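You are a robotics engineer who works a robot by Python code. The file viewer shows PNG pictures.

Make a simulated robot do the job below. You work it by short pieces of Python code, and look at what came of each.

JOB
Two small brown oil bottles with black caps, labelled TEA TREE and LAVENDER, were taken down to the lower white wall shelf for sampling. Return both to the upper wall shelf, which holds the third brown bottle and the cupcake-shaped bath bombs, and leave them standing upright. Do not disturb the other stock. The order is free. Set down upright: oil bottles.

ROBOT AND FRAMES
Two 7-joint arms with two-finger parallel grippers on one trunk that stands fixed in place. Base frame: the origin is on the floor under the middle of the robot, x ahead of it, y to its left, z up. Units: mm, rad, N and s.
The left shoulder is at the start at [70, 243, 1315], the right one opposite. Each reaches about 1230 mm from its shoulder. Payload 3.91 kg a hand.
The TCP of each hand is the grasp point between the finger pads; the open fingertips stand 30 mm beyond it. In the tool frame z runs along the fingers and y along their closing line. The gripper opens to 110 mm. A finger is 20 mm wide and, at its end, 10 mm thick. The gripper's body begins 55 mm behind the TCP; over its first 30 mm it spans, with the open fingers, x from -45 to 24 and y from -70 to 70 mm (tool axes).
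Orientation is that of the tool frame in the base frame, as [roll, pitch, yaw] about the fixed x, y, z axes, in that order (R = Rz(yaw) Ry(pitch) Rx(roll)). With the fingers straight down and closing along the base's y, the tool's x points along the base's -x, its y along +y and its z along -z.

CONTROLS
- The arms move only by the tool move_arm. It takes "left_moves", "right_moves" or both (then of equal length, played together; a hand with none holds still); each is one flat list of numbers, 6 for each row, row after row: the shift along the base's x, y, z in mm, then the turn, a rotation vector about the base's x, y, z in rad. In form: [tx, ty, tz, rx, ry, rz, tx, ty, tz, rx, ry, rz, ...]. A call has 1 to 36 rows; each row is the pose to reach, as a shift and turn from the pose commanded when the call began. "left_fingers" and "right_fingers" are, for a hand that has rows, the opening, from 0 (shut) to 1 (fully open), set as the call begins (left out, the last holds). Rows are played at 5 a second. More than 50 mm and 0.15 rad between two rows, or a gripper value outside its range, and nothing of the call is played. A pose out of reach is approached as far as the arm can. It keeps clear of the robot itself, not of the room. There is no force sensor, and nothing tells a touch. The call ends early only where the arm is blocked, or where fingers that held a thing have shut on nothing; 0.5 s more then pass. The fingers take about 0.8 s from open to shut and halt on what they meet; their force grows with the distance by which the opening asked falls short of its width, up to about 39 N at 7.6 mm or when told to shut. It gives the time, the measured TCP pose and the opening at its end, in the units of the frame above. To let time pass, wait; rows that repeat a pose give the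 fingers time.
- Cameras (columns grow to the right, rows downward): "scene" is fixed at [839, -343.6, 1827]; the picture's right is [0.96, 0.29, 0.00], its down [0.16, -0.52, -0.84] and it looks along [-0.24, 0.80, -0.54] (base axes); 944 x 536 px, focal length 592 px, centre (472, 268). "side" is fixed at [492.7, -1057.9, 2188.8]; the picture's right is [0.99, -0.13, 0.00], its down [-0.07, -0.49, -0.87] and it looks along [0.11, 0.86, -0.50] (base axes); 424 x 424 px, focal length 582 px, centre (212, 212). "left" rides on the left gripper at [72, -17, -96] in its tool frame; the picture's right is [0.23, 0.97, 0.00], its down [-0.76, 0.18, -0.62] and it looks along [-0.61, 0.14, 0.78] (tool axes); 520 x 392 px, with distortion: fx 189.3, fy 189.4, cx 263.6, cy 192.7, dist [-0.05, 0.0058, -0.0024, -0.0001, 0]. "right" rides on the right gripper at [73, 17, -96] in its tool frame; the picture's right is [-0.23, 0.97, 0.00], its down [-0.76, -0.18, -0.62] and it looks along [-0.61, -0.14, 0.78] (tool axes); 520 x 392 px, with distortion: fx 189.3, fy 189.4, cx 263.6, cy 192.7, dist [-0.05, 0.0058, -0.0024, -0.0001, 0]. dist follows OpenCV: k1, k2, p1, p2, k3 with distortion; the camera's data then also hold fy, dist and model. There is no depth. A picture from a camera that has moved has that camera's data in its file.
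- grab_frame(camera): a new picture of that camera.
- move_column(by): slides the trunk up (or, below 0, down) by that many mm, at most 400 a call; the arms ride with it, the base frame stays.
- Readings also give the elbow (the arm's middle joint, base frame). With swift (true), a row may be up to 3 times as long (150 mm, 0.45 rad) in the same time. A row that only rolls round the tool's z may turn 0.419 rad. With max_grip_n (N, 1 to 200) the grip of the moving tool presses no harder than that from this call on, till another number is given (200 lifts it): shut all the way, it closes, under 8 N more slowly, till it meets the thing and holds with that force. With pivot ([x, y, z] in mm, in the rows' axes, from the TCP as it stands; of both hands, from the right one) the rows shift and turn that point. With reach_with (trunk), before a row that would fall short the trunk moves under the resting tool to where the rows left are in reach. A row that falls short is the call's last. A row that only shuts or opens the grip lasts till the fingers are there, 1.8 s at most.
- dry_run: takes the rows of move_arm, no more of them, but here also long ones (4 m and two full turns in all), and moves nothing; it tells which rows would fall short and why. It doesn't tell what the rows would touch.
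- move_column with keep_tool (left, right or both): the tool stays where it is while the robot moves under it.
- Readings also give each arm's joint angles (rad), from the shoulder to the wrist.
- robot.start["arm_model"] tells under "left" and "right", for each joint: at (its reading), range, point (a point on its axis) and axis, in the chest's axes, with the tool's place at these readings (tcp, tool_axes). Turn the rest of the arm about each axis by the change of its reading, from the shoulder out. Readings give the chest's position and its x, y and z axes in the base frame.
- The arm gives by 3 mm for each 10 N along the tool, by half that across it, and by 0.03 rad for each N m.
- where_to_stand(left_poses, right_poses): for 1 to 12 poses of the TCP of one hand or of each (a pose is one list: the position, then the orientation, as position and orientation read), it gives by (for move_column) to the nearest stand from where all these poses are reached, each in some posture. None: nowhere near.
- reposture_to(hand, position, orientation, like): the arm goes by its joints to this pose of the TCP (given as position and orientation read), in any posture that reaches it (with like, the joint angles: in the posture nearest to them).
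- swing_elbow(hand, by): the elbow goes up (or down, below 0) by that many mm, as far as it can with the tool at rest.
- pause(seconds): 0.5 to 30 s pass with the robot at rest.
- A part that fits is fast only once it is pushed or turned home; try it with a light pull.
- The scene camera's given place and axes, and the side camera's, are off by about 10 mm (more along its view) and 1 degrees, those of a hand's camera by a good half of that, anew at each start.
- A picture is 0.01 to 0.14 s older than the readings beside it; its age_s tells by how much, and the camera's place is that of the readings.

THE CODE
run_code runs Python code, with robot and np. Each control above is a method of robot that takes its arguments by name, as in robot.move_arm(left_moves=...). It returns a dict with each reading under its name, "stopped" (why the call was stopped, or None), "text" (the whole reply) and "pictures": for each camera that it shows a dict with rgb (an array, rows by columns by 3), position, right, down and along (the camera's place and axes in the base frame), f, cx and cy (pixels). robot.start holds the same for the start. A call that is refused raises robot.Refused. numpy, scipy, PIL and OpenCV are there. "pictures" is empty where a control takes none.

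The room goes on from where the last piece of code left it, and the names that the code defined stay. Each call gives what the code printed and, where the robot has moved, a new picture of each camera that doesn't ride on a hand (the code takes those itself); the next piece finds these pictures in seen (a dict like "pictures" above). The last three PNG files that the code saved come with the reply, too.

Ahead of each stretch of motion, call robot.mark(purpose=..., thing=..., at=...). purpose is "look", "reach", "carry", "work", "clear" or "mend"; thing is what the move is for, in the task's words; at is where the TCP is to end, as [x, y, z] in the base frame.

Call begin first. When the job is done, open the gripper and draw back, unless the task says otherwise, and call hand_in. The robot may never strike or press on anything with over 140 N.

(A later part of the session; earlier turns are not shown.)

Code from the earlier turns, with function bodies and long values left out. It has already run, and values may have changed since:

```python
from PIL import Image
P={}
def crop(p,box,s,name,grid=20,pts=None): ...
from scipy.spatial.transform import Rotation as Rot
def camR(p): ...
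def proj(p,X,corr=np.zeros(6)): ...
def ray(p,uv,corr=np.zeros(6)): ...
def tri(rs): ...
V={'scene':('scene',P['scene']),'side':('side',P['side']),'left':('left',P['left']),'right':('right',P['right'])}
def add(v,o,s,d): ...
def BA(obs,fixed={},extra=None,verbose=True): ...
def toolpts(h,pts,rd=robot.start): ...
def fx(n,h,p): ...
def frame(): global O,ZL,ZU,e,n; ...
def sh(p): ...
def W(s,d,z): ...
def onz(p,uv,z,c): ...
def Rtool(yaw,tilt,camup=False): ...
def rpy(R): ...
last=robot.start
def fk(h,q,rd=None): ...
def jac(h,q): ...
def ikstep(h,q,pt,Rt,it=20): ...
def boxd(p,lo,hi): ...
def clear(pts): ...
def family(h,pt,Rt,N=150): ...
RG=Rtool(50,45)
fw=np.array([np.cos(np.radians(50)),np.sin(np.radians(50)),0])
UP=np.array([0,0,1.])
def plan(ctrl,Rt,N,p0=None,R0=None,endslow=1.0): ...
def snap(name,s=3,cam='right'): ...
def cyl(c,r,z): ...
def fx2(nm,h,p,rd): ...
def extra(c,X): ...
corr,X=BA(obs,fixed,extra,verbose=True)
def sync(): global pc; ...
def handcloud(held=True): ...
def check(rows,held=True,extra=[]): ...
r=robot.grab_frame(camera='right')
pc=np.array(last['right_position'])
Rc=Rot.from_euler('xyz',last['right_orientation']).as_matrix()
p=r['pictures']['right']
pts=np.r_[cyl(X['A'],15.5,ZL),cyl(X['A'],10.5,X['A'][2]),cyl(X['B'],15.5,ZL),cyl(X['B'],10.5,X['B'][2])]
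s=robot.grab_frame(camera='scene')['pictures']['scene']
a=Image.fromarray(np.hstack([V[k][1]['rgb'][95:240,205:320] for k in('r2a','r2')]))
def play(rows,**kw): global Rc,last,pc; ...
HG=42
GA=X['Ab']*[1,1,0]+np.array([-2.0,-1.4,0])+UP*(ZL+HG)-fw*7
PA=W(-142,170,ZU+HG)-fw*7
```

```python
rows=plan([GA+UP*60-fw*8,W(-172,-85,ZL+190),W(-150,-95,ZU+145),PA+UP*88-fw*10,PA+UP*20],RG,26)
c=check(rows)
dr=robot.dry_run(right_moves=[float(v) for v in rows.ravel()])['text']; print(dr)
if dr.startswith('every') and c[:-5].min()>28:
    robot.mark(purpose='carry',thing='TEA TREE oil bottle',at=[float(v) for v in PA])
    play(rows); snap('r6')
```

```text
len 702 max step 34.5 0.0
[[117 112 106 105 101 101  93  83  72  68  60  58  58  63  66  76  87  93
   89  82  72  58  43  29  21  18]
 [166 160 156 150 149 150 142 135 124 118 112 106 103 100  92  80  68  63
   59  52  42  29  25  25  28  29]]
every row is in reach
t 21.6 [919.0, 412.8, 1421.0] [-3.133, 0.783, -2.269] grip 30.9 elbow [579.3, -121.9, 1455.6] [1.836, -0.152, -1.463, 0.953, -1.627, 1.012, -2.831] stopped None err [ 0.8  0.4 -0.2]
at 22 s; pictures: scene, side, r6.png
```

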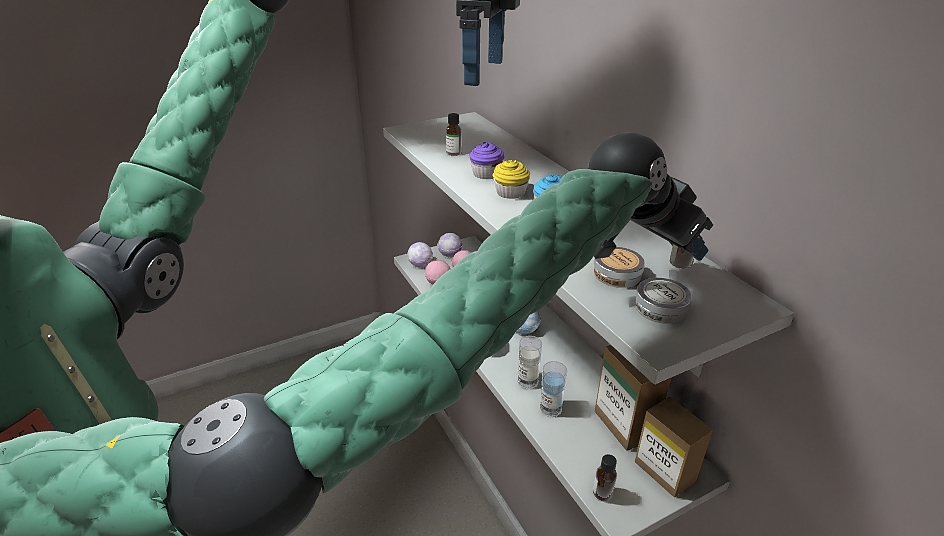

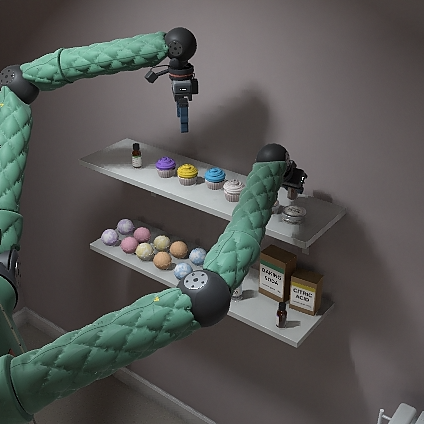

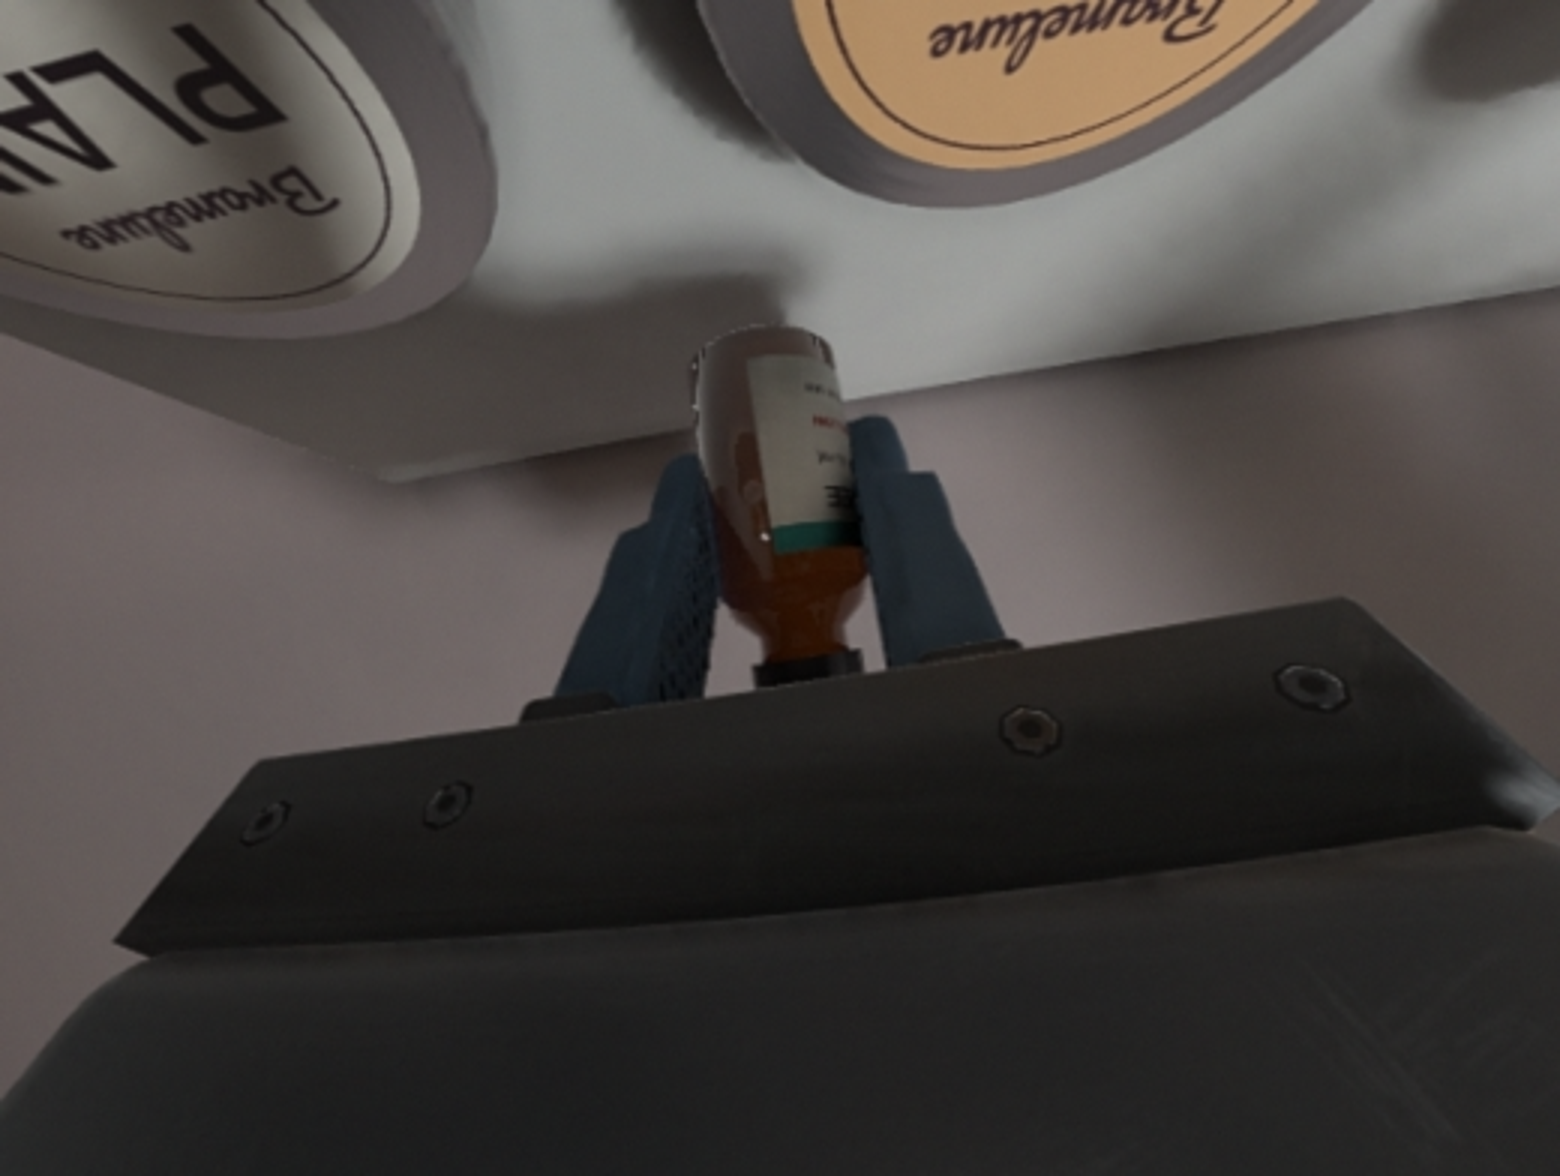

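```python
for uv in [(385,483),(850,400),(1550,288),(0,331),(200,408)]:
    print(uv,sh(onz(V['r6'][1],np.array(uv)/3,ZU,corr['right'])).round(1))
print('lower')
for uv in [(0,411),(250,483),(1000,471),(1290,427)]:
    print(uv,sh(onz(V['r5'][1],np.array(uv)/3,ZL,corr['right'])).round(1))
print(sh(X['UBR']))
print(tri([ray(V['r6'][1],np.array((385,483))/3,corr['right']),ray(P['scene'],(794.25,313.25),corr['scene'])]))
b=np.array(last['right_position'])+fw*6
pts=np.r_[cyl(X['mango'],35,X['mango'][2]),cyl(X['plain'],35,X['plain'][2]),cyl(b,15,b[2]-HG),[W(0,d,ZU) for d in range(100,240,15)],[W(s,237,ZU) for s in range(-400,1,25)]]
crop(V['r6'][1],(0,0,520,240),3,'a.png',pts=proj(V['r6'][1],pts,corr['right'])-.5)
crop(seen['scene'],(570,190,740,340),7,'b.png',pts=proj(seen['scene'],pts,corr['scene'])-.5)
```

```text
(385, 483) [   3.3  240.8 1359.2]
(850, 400) [-167.7  241.2 1359.2]
(1550, 288) [-414.3  240.1 1359.2]
(0, 331) [-3.0000e-01  1.3730e+02  1.3592e+03]
(200, 408) [-1.0000e-01  1.7410e+02  1.3592e+03]
lower
(0, 411) [  -1.3   24.9 1011. ]
(250, 483) [-8.000e-01  8.700e+01  1.011e+03]
(1000, 471) [-297.7  238.8 1011. ]
(1290, 427) [-470.3  243.2 1011. ]
[-3.94875704e-01  2.37239977e+02  1.35919852e+03]
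[1069.9913713   363.77163699 1360.50309166]
at 22 s; pictures: a.png, b.png
```

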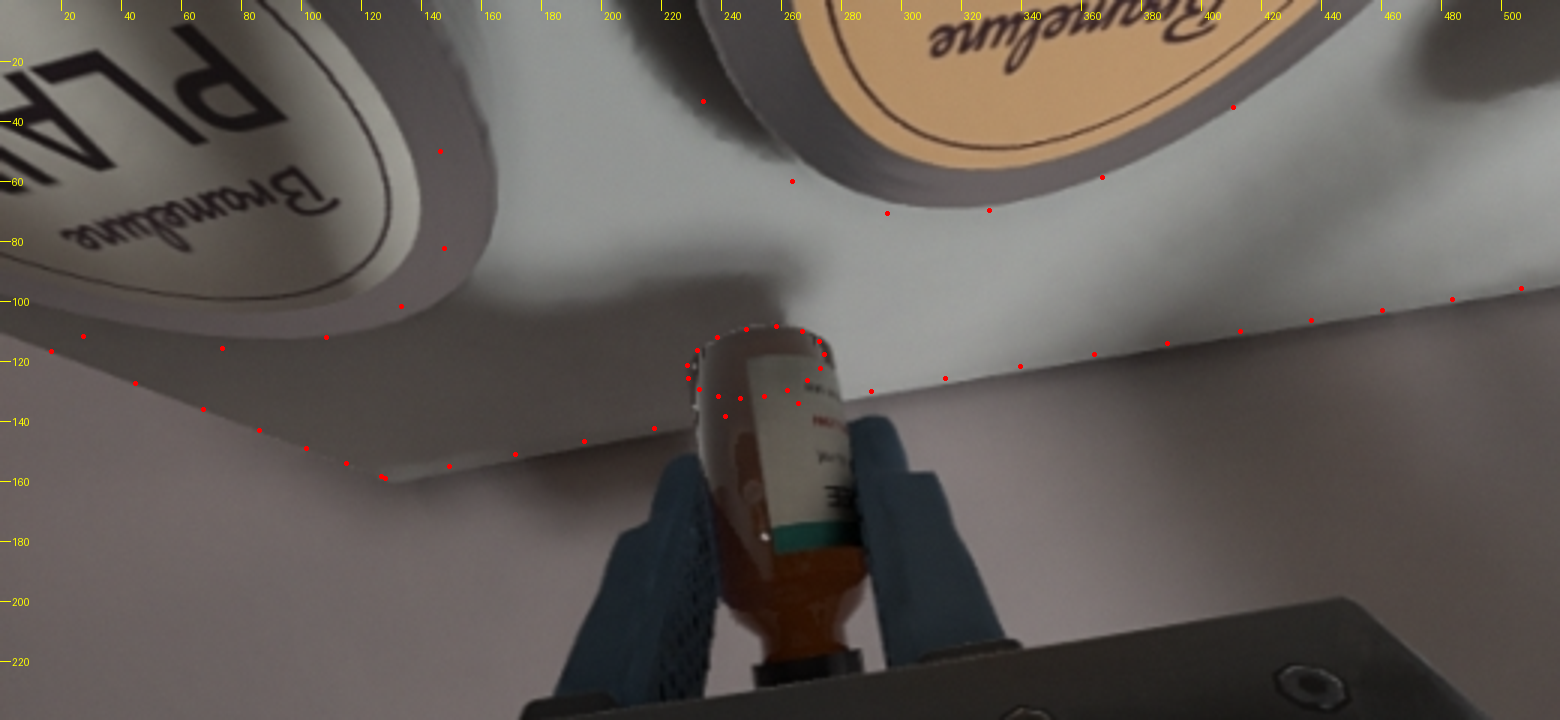

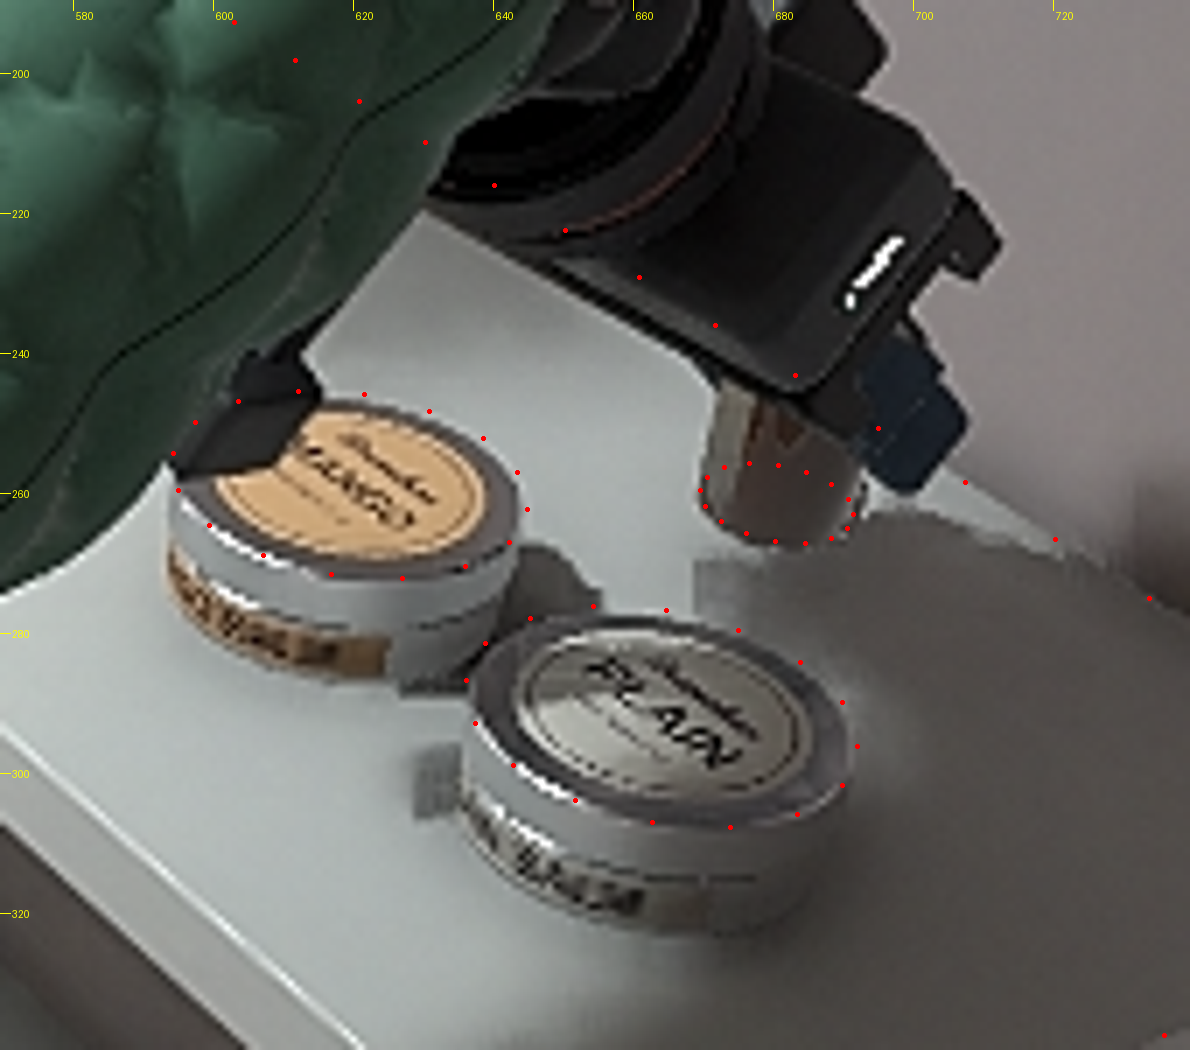

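```python
play(plan([PA],RG,4))
snap('r7')
s=robot.grab_frame(camera='scene')['pictures']['scene']; crop(s,(570,190,740,340),6,'b.png')
```

```text
len 20 max step 6.2 0.0
t 22.8 [919.6, 412.8, 1403.2] [-3.134, 0.786, -2.269] grip 30.9 elbow [583.4, -130.8, 1450.8] [1.819, -0.143, -1.477, 0.974, -1.642, 0.993, -2.815] stopped None err [1.4 0.4 2. ]
at 23 s; pictures: scene, side, r7.png, b.png
```

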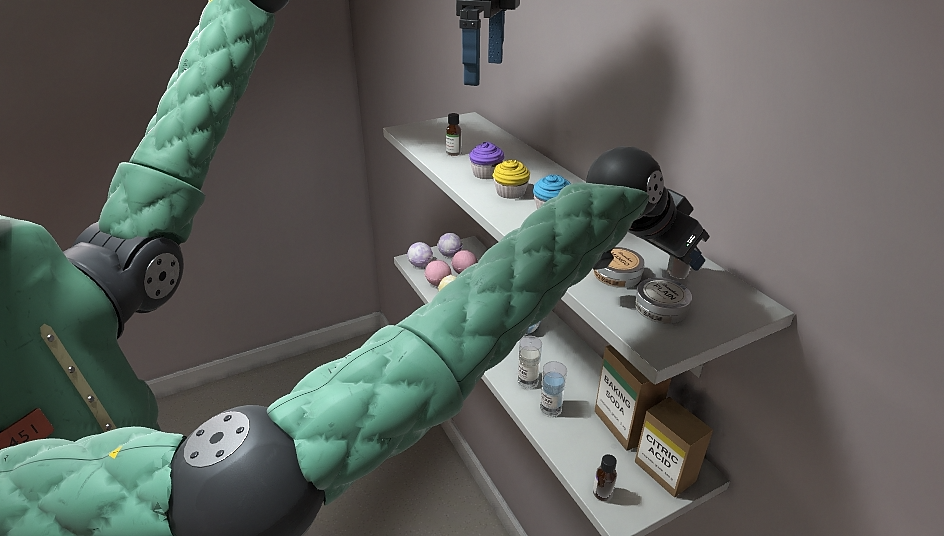

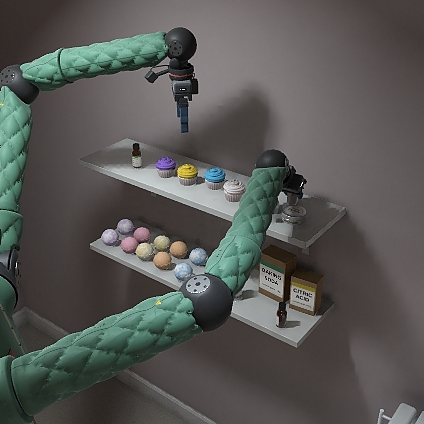

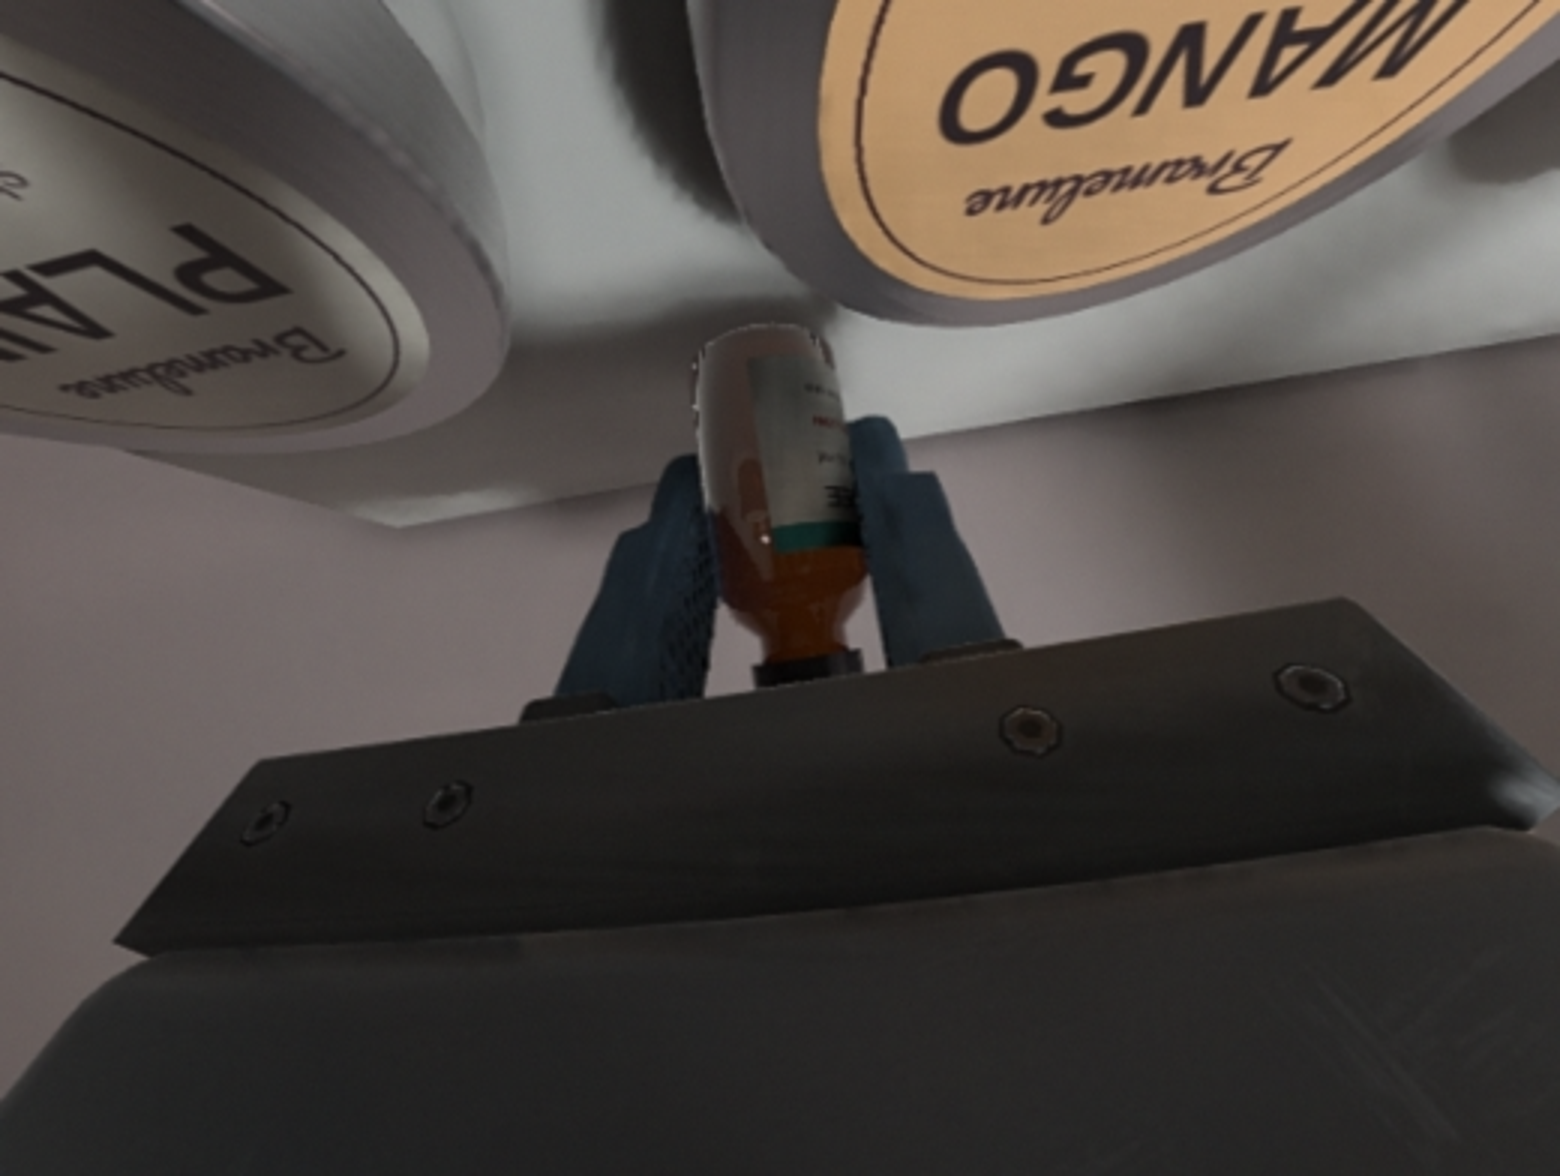

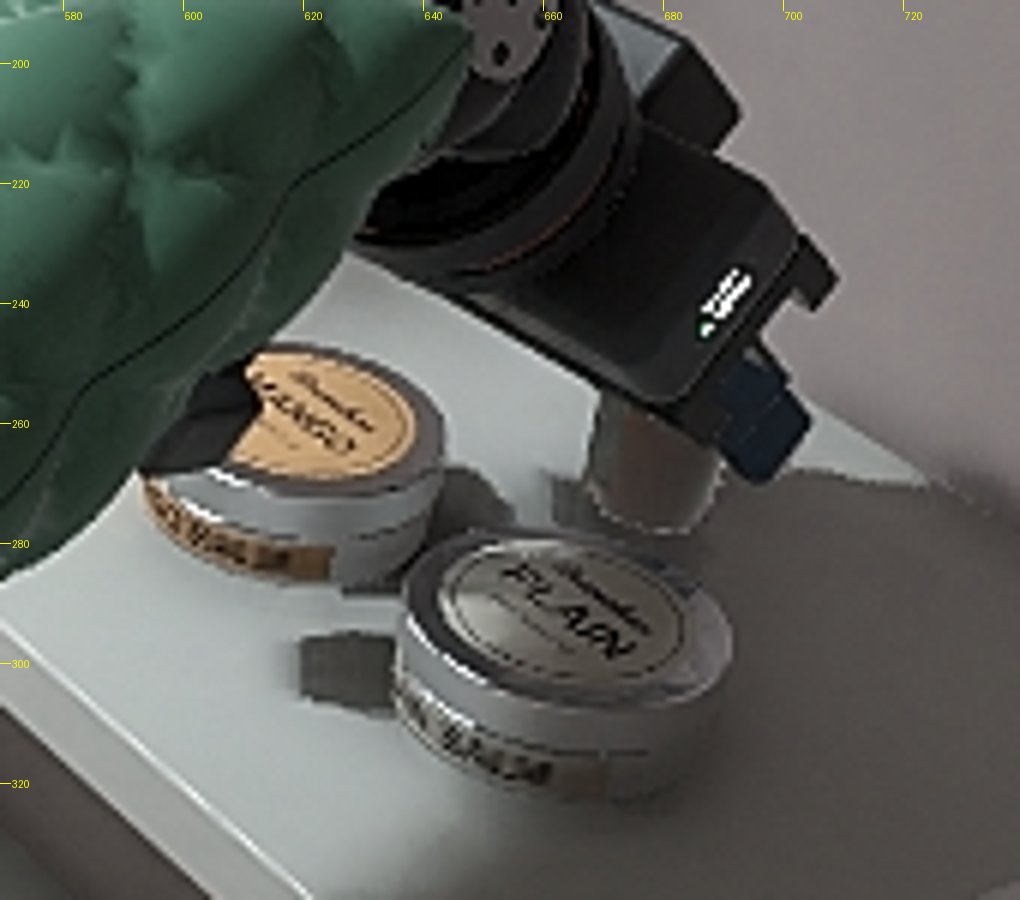

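```python
lf=np.array([-fw[1],fw[0],0])
GB=X['Bb']*[1,1,0]-lf*1.0+UP*(ZL+HG)-fw*7
robot.mark(purpose='clear',thing='TEA TREE oil bottle',at=[float(v) for v in PA])
play(np.zeros((1,6)),right_fingers=0.55)
snap('r8',2)
rows=plan([PA+UP*70-fw*45,W(-110,-105,ZU+125),GB-fw*125+UP*130,GB-fw*50+UP*14,GB],RG,23,endslow=1.3)
c=check(rows,held=False)
dr=robot.dry_run(right_moves=[float(v) for v in rows.ravel()])['text']; print(dr)
if dr.startswith('every') and c[3:].min()>28 and last['right_grip_width']>55:
    robot.mark(purpose='reach',thing='LAVENDER oil bottle',at=[float(v) for v in GB])
    play(rows); snap('r9')
```

```text
t 23.7 [918.2, 412.3, 1401.7] [-3.134, 0.784, -2.269] grip 60.8 elbow [583.4, -129.7, 1446.6] [1.817, -0.143, -1.477, 0.976, -1.642, 0.993, -2.813] stopped None err [-0.  -0.1  0.5]
len 726 max step 41.3 0.0
[[ 15  23  37  55  72  83  89  85  80  68  65  67  82  95 100 117 134 144
  147 142 137 134 134]
 [ 20  26  26  26  42  53  61  80  94 103 112 118 133 148 155 169 185 195
  195 190 185 181 180]]
every row is in reach
at 24 s; pictures: scene, side, r8.png
```

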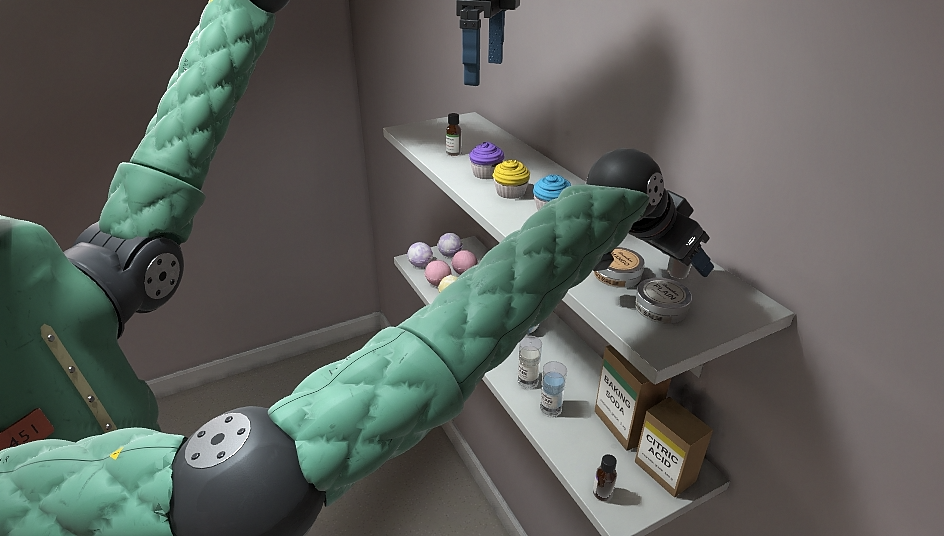

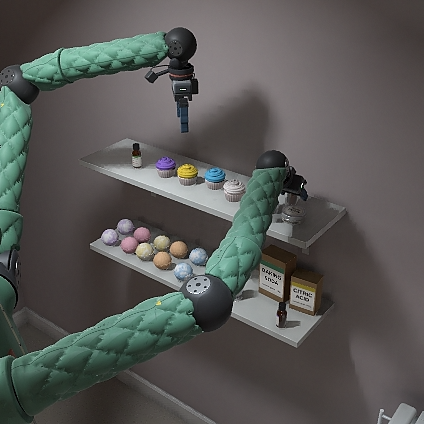

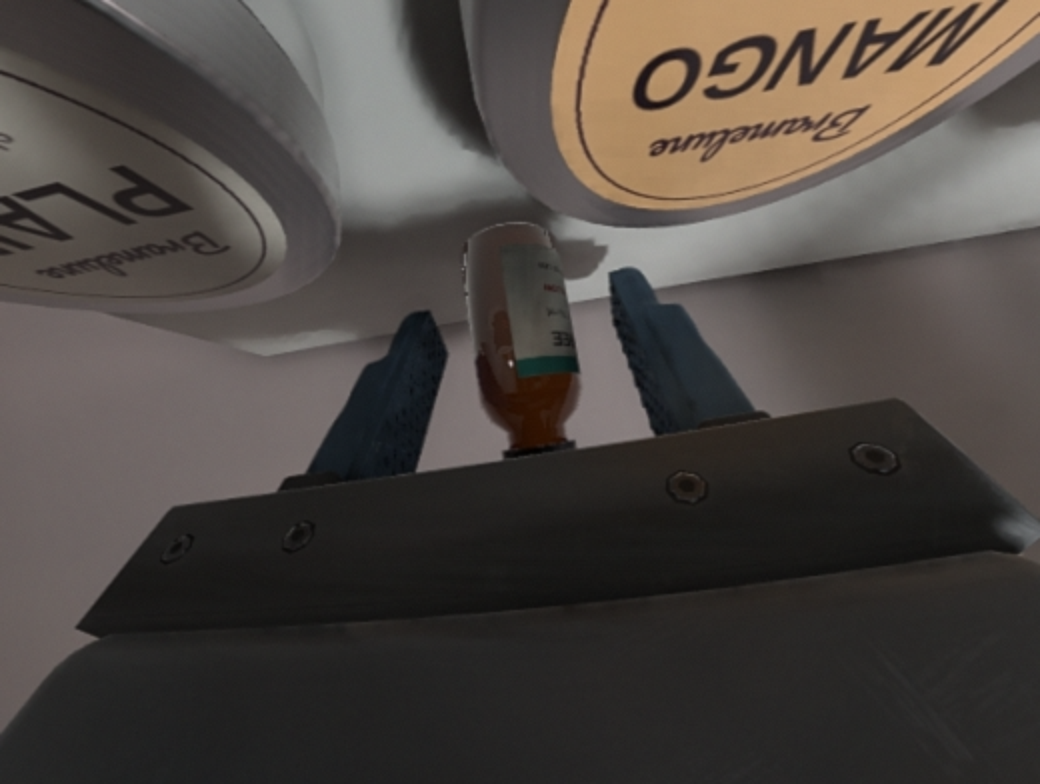

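```python
rows=plan([PA+UP*82-fw*40,W(-110,-105,ZU+125),GB-fw*125+UP*130,GB-fw*50+UP*14,GB],RG,23,endslow=1.3)
c=check(rows,held=False)
dr=robot.dry_run(right_moves=[float(v) for v in rows.ravel()])['text']; print(dr)
if dr.startswith('every') and c[3:].min()>26:
    robot.mark(purpose='reach',thing='LAVENDER oil bottle',at=[float(v) for v in GB])
    play(rows); snap('r9')
```

```text
len 734 max step 41.8 0.0
[[ 15  23  40  60  78  91  95  88  81  68  65  67  80  95  99 116 134 144
  147 142 137 134 134]
 [ 20  27  31  32  48  61  66  81  94 102 111 117 131 148 154 168 185 195
  196 190 185 181 180]]
every row is in reach
t 29.3 [869.5, 275.3, 1050.9] [-3.139, 0.783, -2.268] grip 60.8 elbow [607.1, -299.3, 1269.3] [1.494, 0.173, -1.695, 1.47, -2.101, 0.74, -2.475] stopped None err [ 0.2  0.4 -2.1]
at 29 s; pictures: scene, side, r9.png
```

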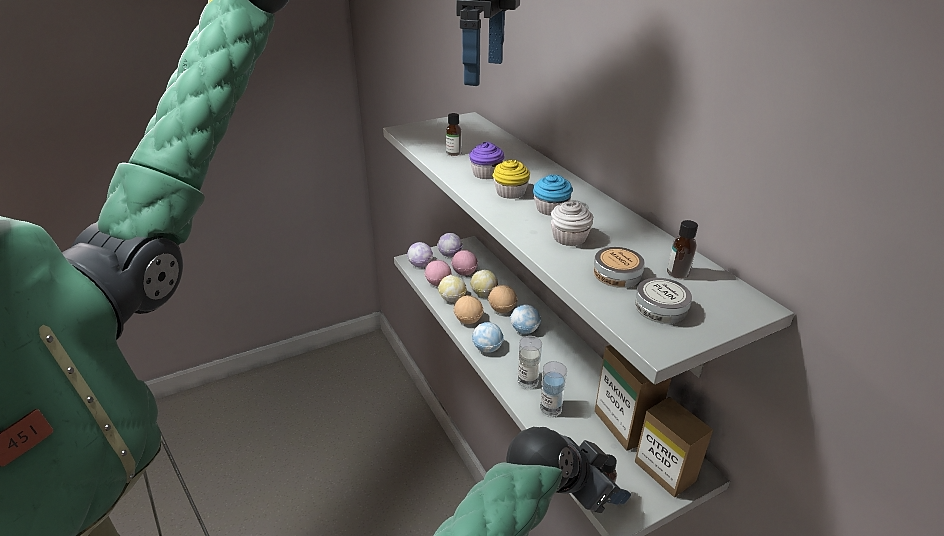

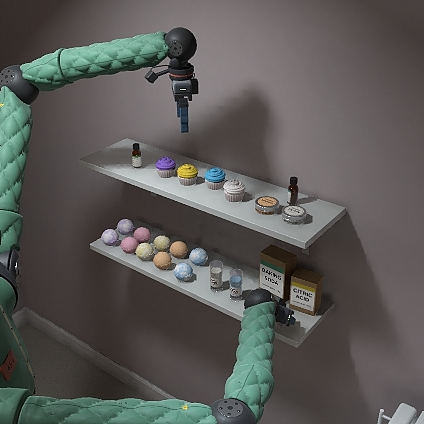

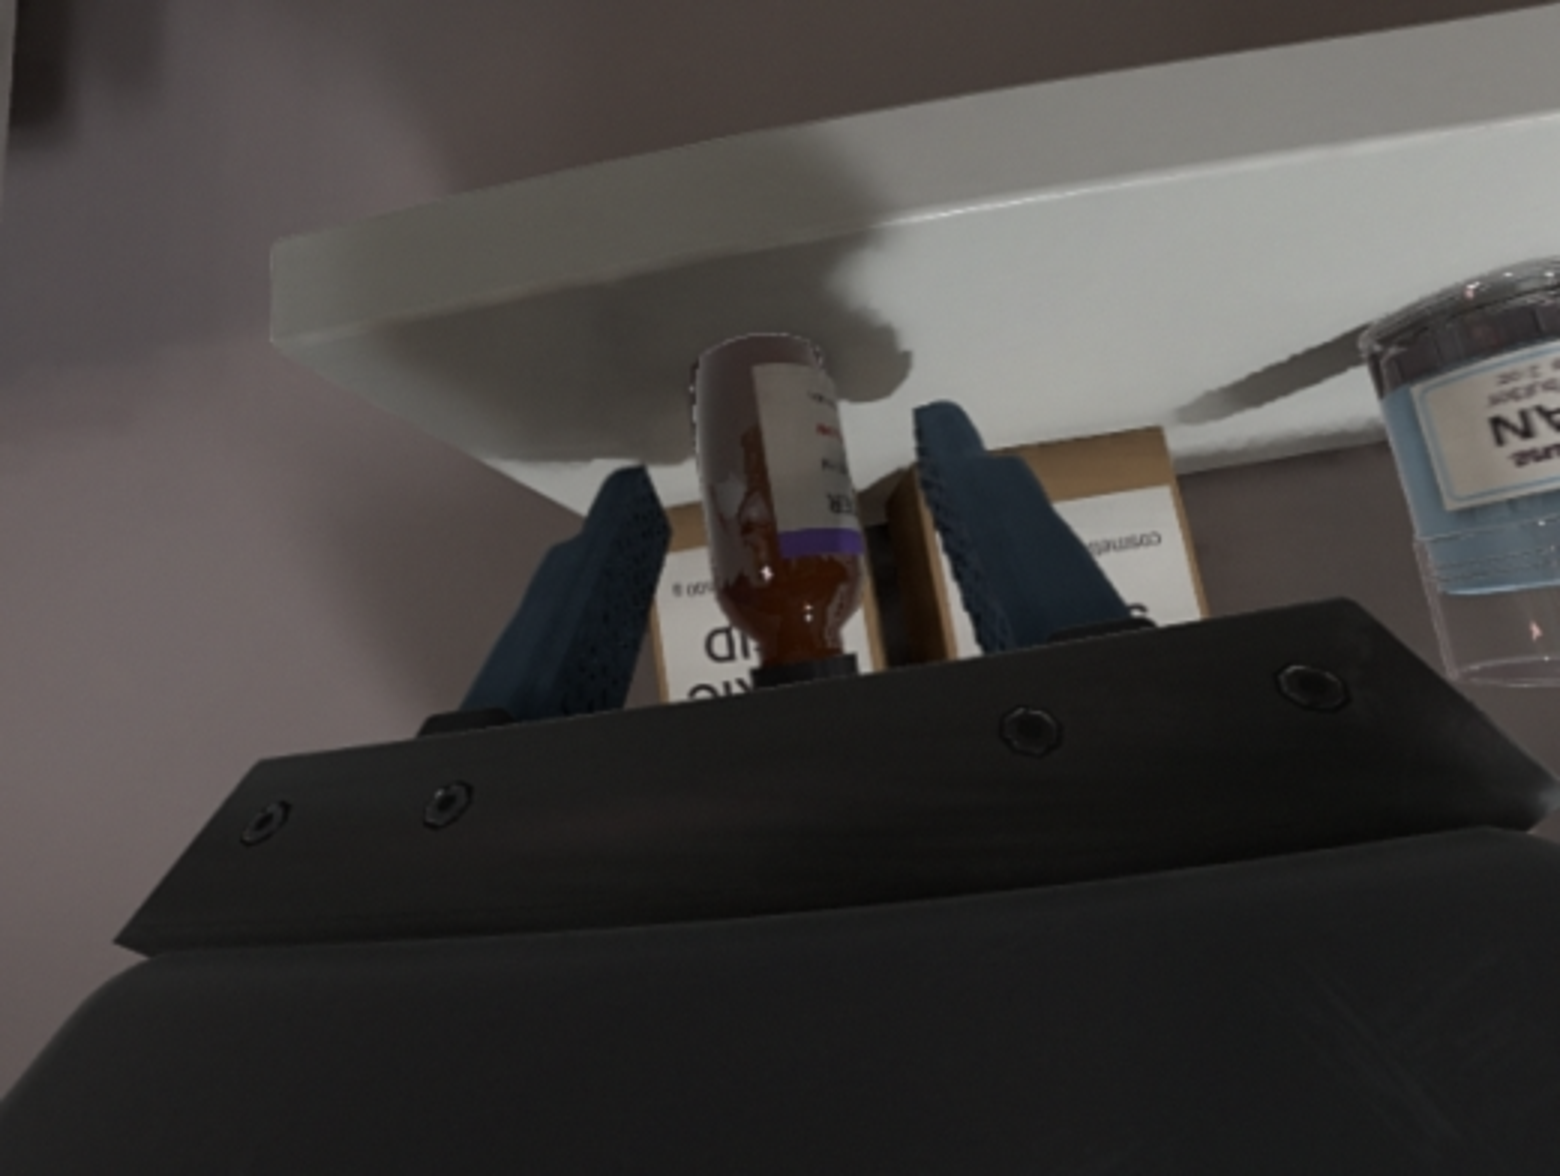

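```python
play(np.zeros((1,6)),right_fingers=0.0); rdB=last; snap('r10',2)
zB=rdB['right_position'][2]
RP=Rtool(55,45); fw2=np.array([np.cos(np.radians(55)),np.sin(np.radians(55)),0])
PB=W(-64,168,zB+349.3)-fw2*7
if 29<last['right_grip_width']<33:
    robot.mark(purpose='carry',thing='LAVENDER oil bottle',at=[float(v) for v in PB])
    play(plan([GB+UP*20],RG,3)); snap('r11',2)
rows=plan([GB+UP*60-fw*8,W(-78,-85,ZL+190),W(-62,-95,ZU+145),PB+UP*98-fw2*8,PB+UP*30,PB],RP,29,endslow=1.7)
c=check(rows,extra=[([-158,154,ZU],[-126,186,ZU+84])]); print((pc+rows[-7:,:3]-PB).round(1))
dr=robot.dry_run(right_moves=[float(v) for v in rows.ravel()])['text']; print(dr)
```

```text
t 30.3 [869.3, 275.3, 1051.2] [-3.141, 0.781, -2.267] grip 31.0 elbow [607.1, -299.3, 1269.3] [1.494, 0.171, -1.696, 1.468, -2.096, 0.74, -2.477] stopped None err [ 0.   0.4 -1.8]
len 20 max step 7.9 0.0
t 32.1 [867.4, 274.3, 1071.7] [-3.141, 0.779, -2.267] grip 31.0 elbow [607.4, -300.8, 1279.3] [1.515, 0.176, -1.686, 1.48, -2.073, 0.756, -2.482] stopped None err [-1.9 -0.6 -1.3]
len 742 max step 34.3 0.004
[[116 111 105 103 100 100  97  85  76  68  64  58  57  62  64  73  84  95
   97  94  89  77  55  34  18   7   1   0   0]
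 [164 159 154 152 150 152 147 140 127 119 117 109 107 103  97  86  75  68
   67  64  59  49  36  27  27  24  22  21  21]
 [245 240 234 230 230 233 238 234 231 229 224 221 219 213 199 178 151 120
   89  61  37  20  17  16  16  16  16  16  16]]
[[-1.9 -2.7 58.1]
 [-0.8 -1.2 37. ]
 [-0.3 -0.4 20.9]
 [-0.1 -0.1  9.8]
 [-0.  -0.   3.3]
 [-0.  -0.   0.4]
 [ 0.   0.   0. ]]
right hand would fall short: row 21, 22, 23, 24, 25, 26, 27, 28, 29 (row 21: joint 7 at its end (1 is at the shoulder); short by 21.0 mm and 0.0 rad; another posture of the arm reaches the last pose; with reach_with the robot looks for a place from which the rows are in reach)
at 32 s; pictures: scene, side, r10.png, r11.png
```

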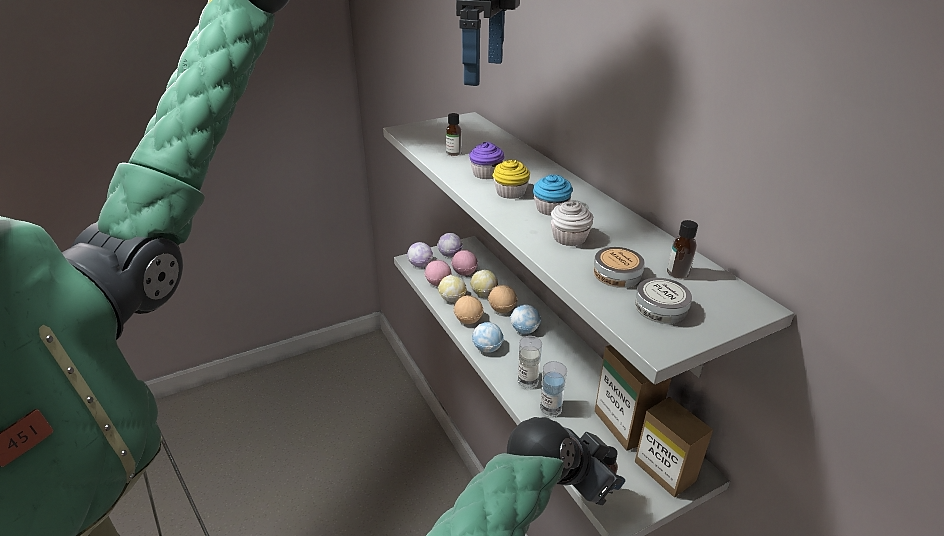

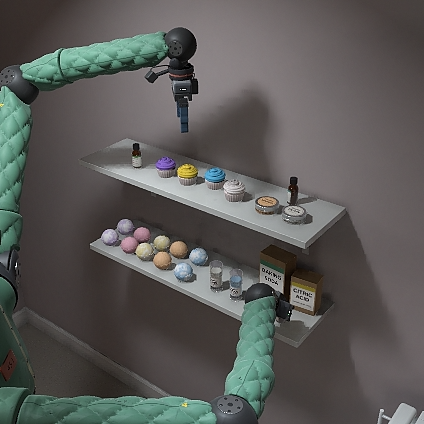

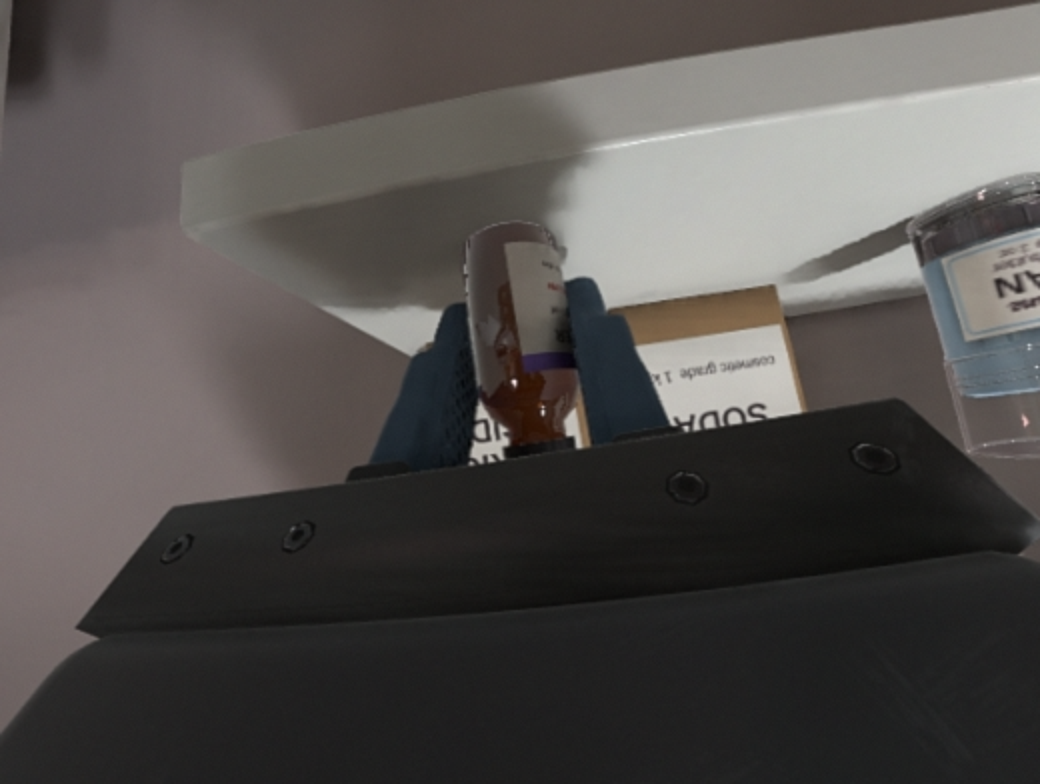

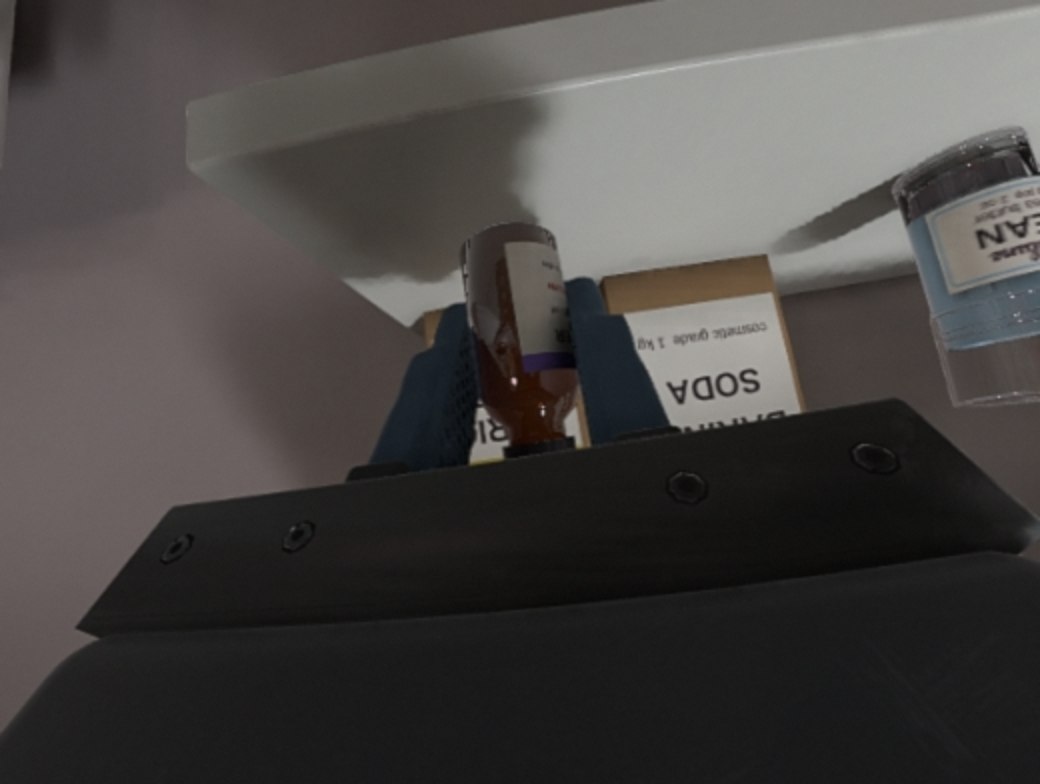

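```python
def simq(rows):
    q=np.array(last['right_joint angles']); Q=[]
    for r_ in rows:
        q,_=ikstep('right',q,pc+r_[:3],Rot.from_rotvec(r_[3:]).as_matrix()@Rc); Q.append(q)
    return np.array(Q)
def planB(yaw):
    RP=Rtool(yaw,45); f=np.array([np.cos(np.radians(yaw)),np.sin(np.radians(yaw)),0]); PB=W(-62,168,zB+349.3)-f*7
    return RP,f,PB,plan([GB+UP*60-fw*8,W(-78,-85,ZL+190),W(-66,-95,ZU+145),PB+UP*98-f*8,PB+UP*30,PB],RP,29,endslow=1.7)
for yaw in(45,40,36):
    RP,fw2,PB,rows=planB(yaw); Q=simq(rows)
    print(yaw,Q[:,6].min().round(2),Q[-1].round(2),robot.dry_run(right_moves=[float(v) for v in rows.ravel()])['text'])
    RG=RP; check(rows,extra=[([-158,154,ZU],[-126,186,ZU+84])])
```

```text
len 742 max step 34.3 0.004
45 -2.92 [ 1.8  -0.12 -1.48  0.87 -1.63  1.   -2.87] every row is in reach
[[116 111 106 103 104 105 101  90  76  68  66  62  61  63  64  73  84  95
   97  94  89  77  55  34  18   7   1   0   0]
 [165 159 154 154 152 153 149 141 127 119 117 111 109 105  97  86  75  68
   67  64  59  49  35  27  27  24  22  21  21]
 [242 238 232 228 228 230 236 234 231 227 220 217 215 209 195 174 147 117
   86  59  34  21  19  19  19  19  19  19  19]]
len 742 max step 34.3 0.008
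40 -2.81 [ 1.81 -0.13 -1.51  0.88 -1.69  1.01 -2.75] every row is in reach
[[116 111 105 103 101 100  97  86  76  68  64  58  58  62  64  73  84  95
   97  94  89  77  55  34  18   7   1   0   0]
 [164 159 154 150 148 149 145 137 127 119 116 107 105 101  97  86  75  68
   67  64  59  49  35  27  27  21  19  18  18]
 [238 233 227 224 223 225 231 234 231 224 217 213 211 205 192 170 143 114
   83  57  32  21  19  18  18  18  18  18  18]]
len 742 max step 34.3 0.011
36 -2.73 [ 1.82 -0.14 -1.52  0.89 -1.73  1.02 -2.65] every row is in reach
[[115 110 105 102  98  97  94  81  76  68  61  55  55  60  64  73  84  95
   97  94  89  77  55  34  18   7   1   0   0]
 [164 158 153 147 144 145 141 133 127 119 113 104 102  98  97  86  75  68
   67  64  59  49  35  27  27  18  15  15  15]
 [234 229 224 220 220 221 227 230 231 221 214 210 209 202 189 168 141 111
   81  55  31  22  19  17  17  16  16  16  16]]
at 32 s; pictures: scene, side
```

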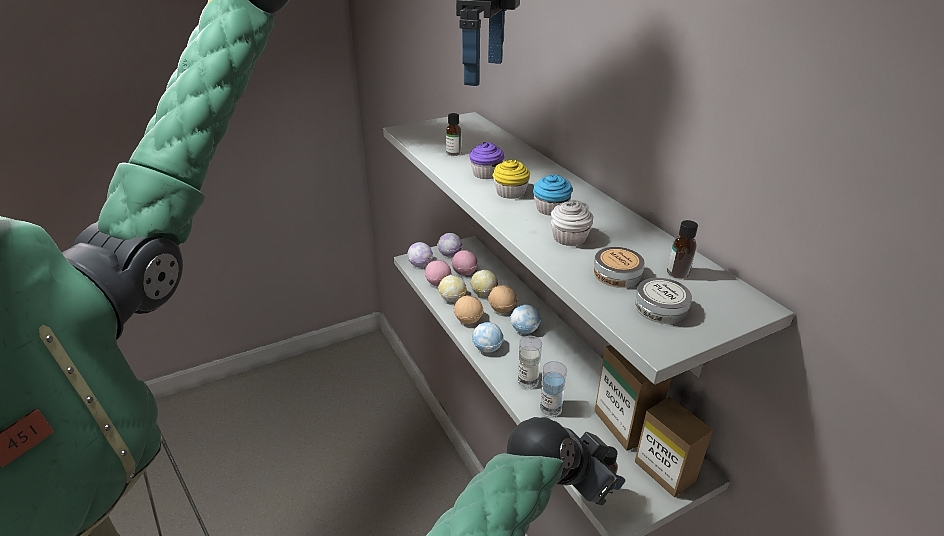

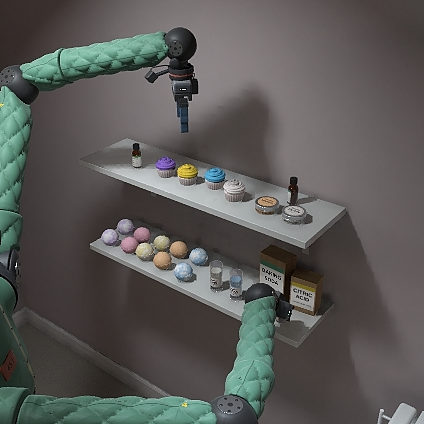

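```python
RP,fw2,PB,rows=planB(42); RG=RP
dr=robot.dry_run(right_moves=[float(v) for v in rows.ravel()])['text']; print(dr)
if dr.startswith('every'):
    robot.mark(purpose='carry',thing='LAVENDER oil bottle',at=[float(v) for v in PB])
    play(rows); print('rise since grasp',last['right_position'][2]-zB); snap('r12',2)
    s=robot.grab_frame(camera='scene')['pictures']['scene']; crop(s,(610,190,800,350),6,'b.png')
```

```text
len 742 max step 34.3 0.006
every row is in reach
t 38.2 [973.4, 355.5, 1402.4] [-3.137, 0.784, -2.408] grip 31.0 elbow [587.8, -147.9, 1448.3] [1.819, -0.105, -1.496, 0.927, -1.677, 1.011, -2.761] stopped None err [0.9 0.6 1.9]
rise since grasp 351.20000000000005
at 38 s; pictures: scene, side, r12.png, b.png
```

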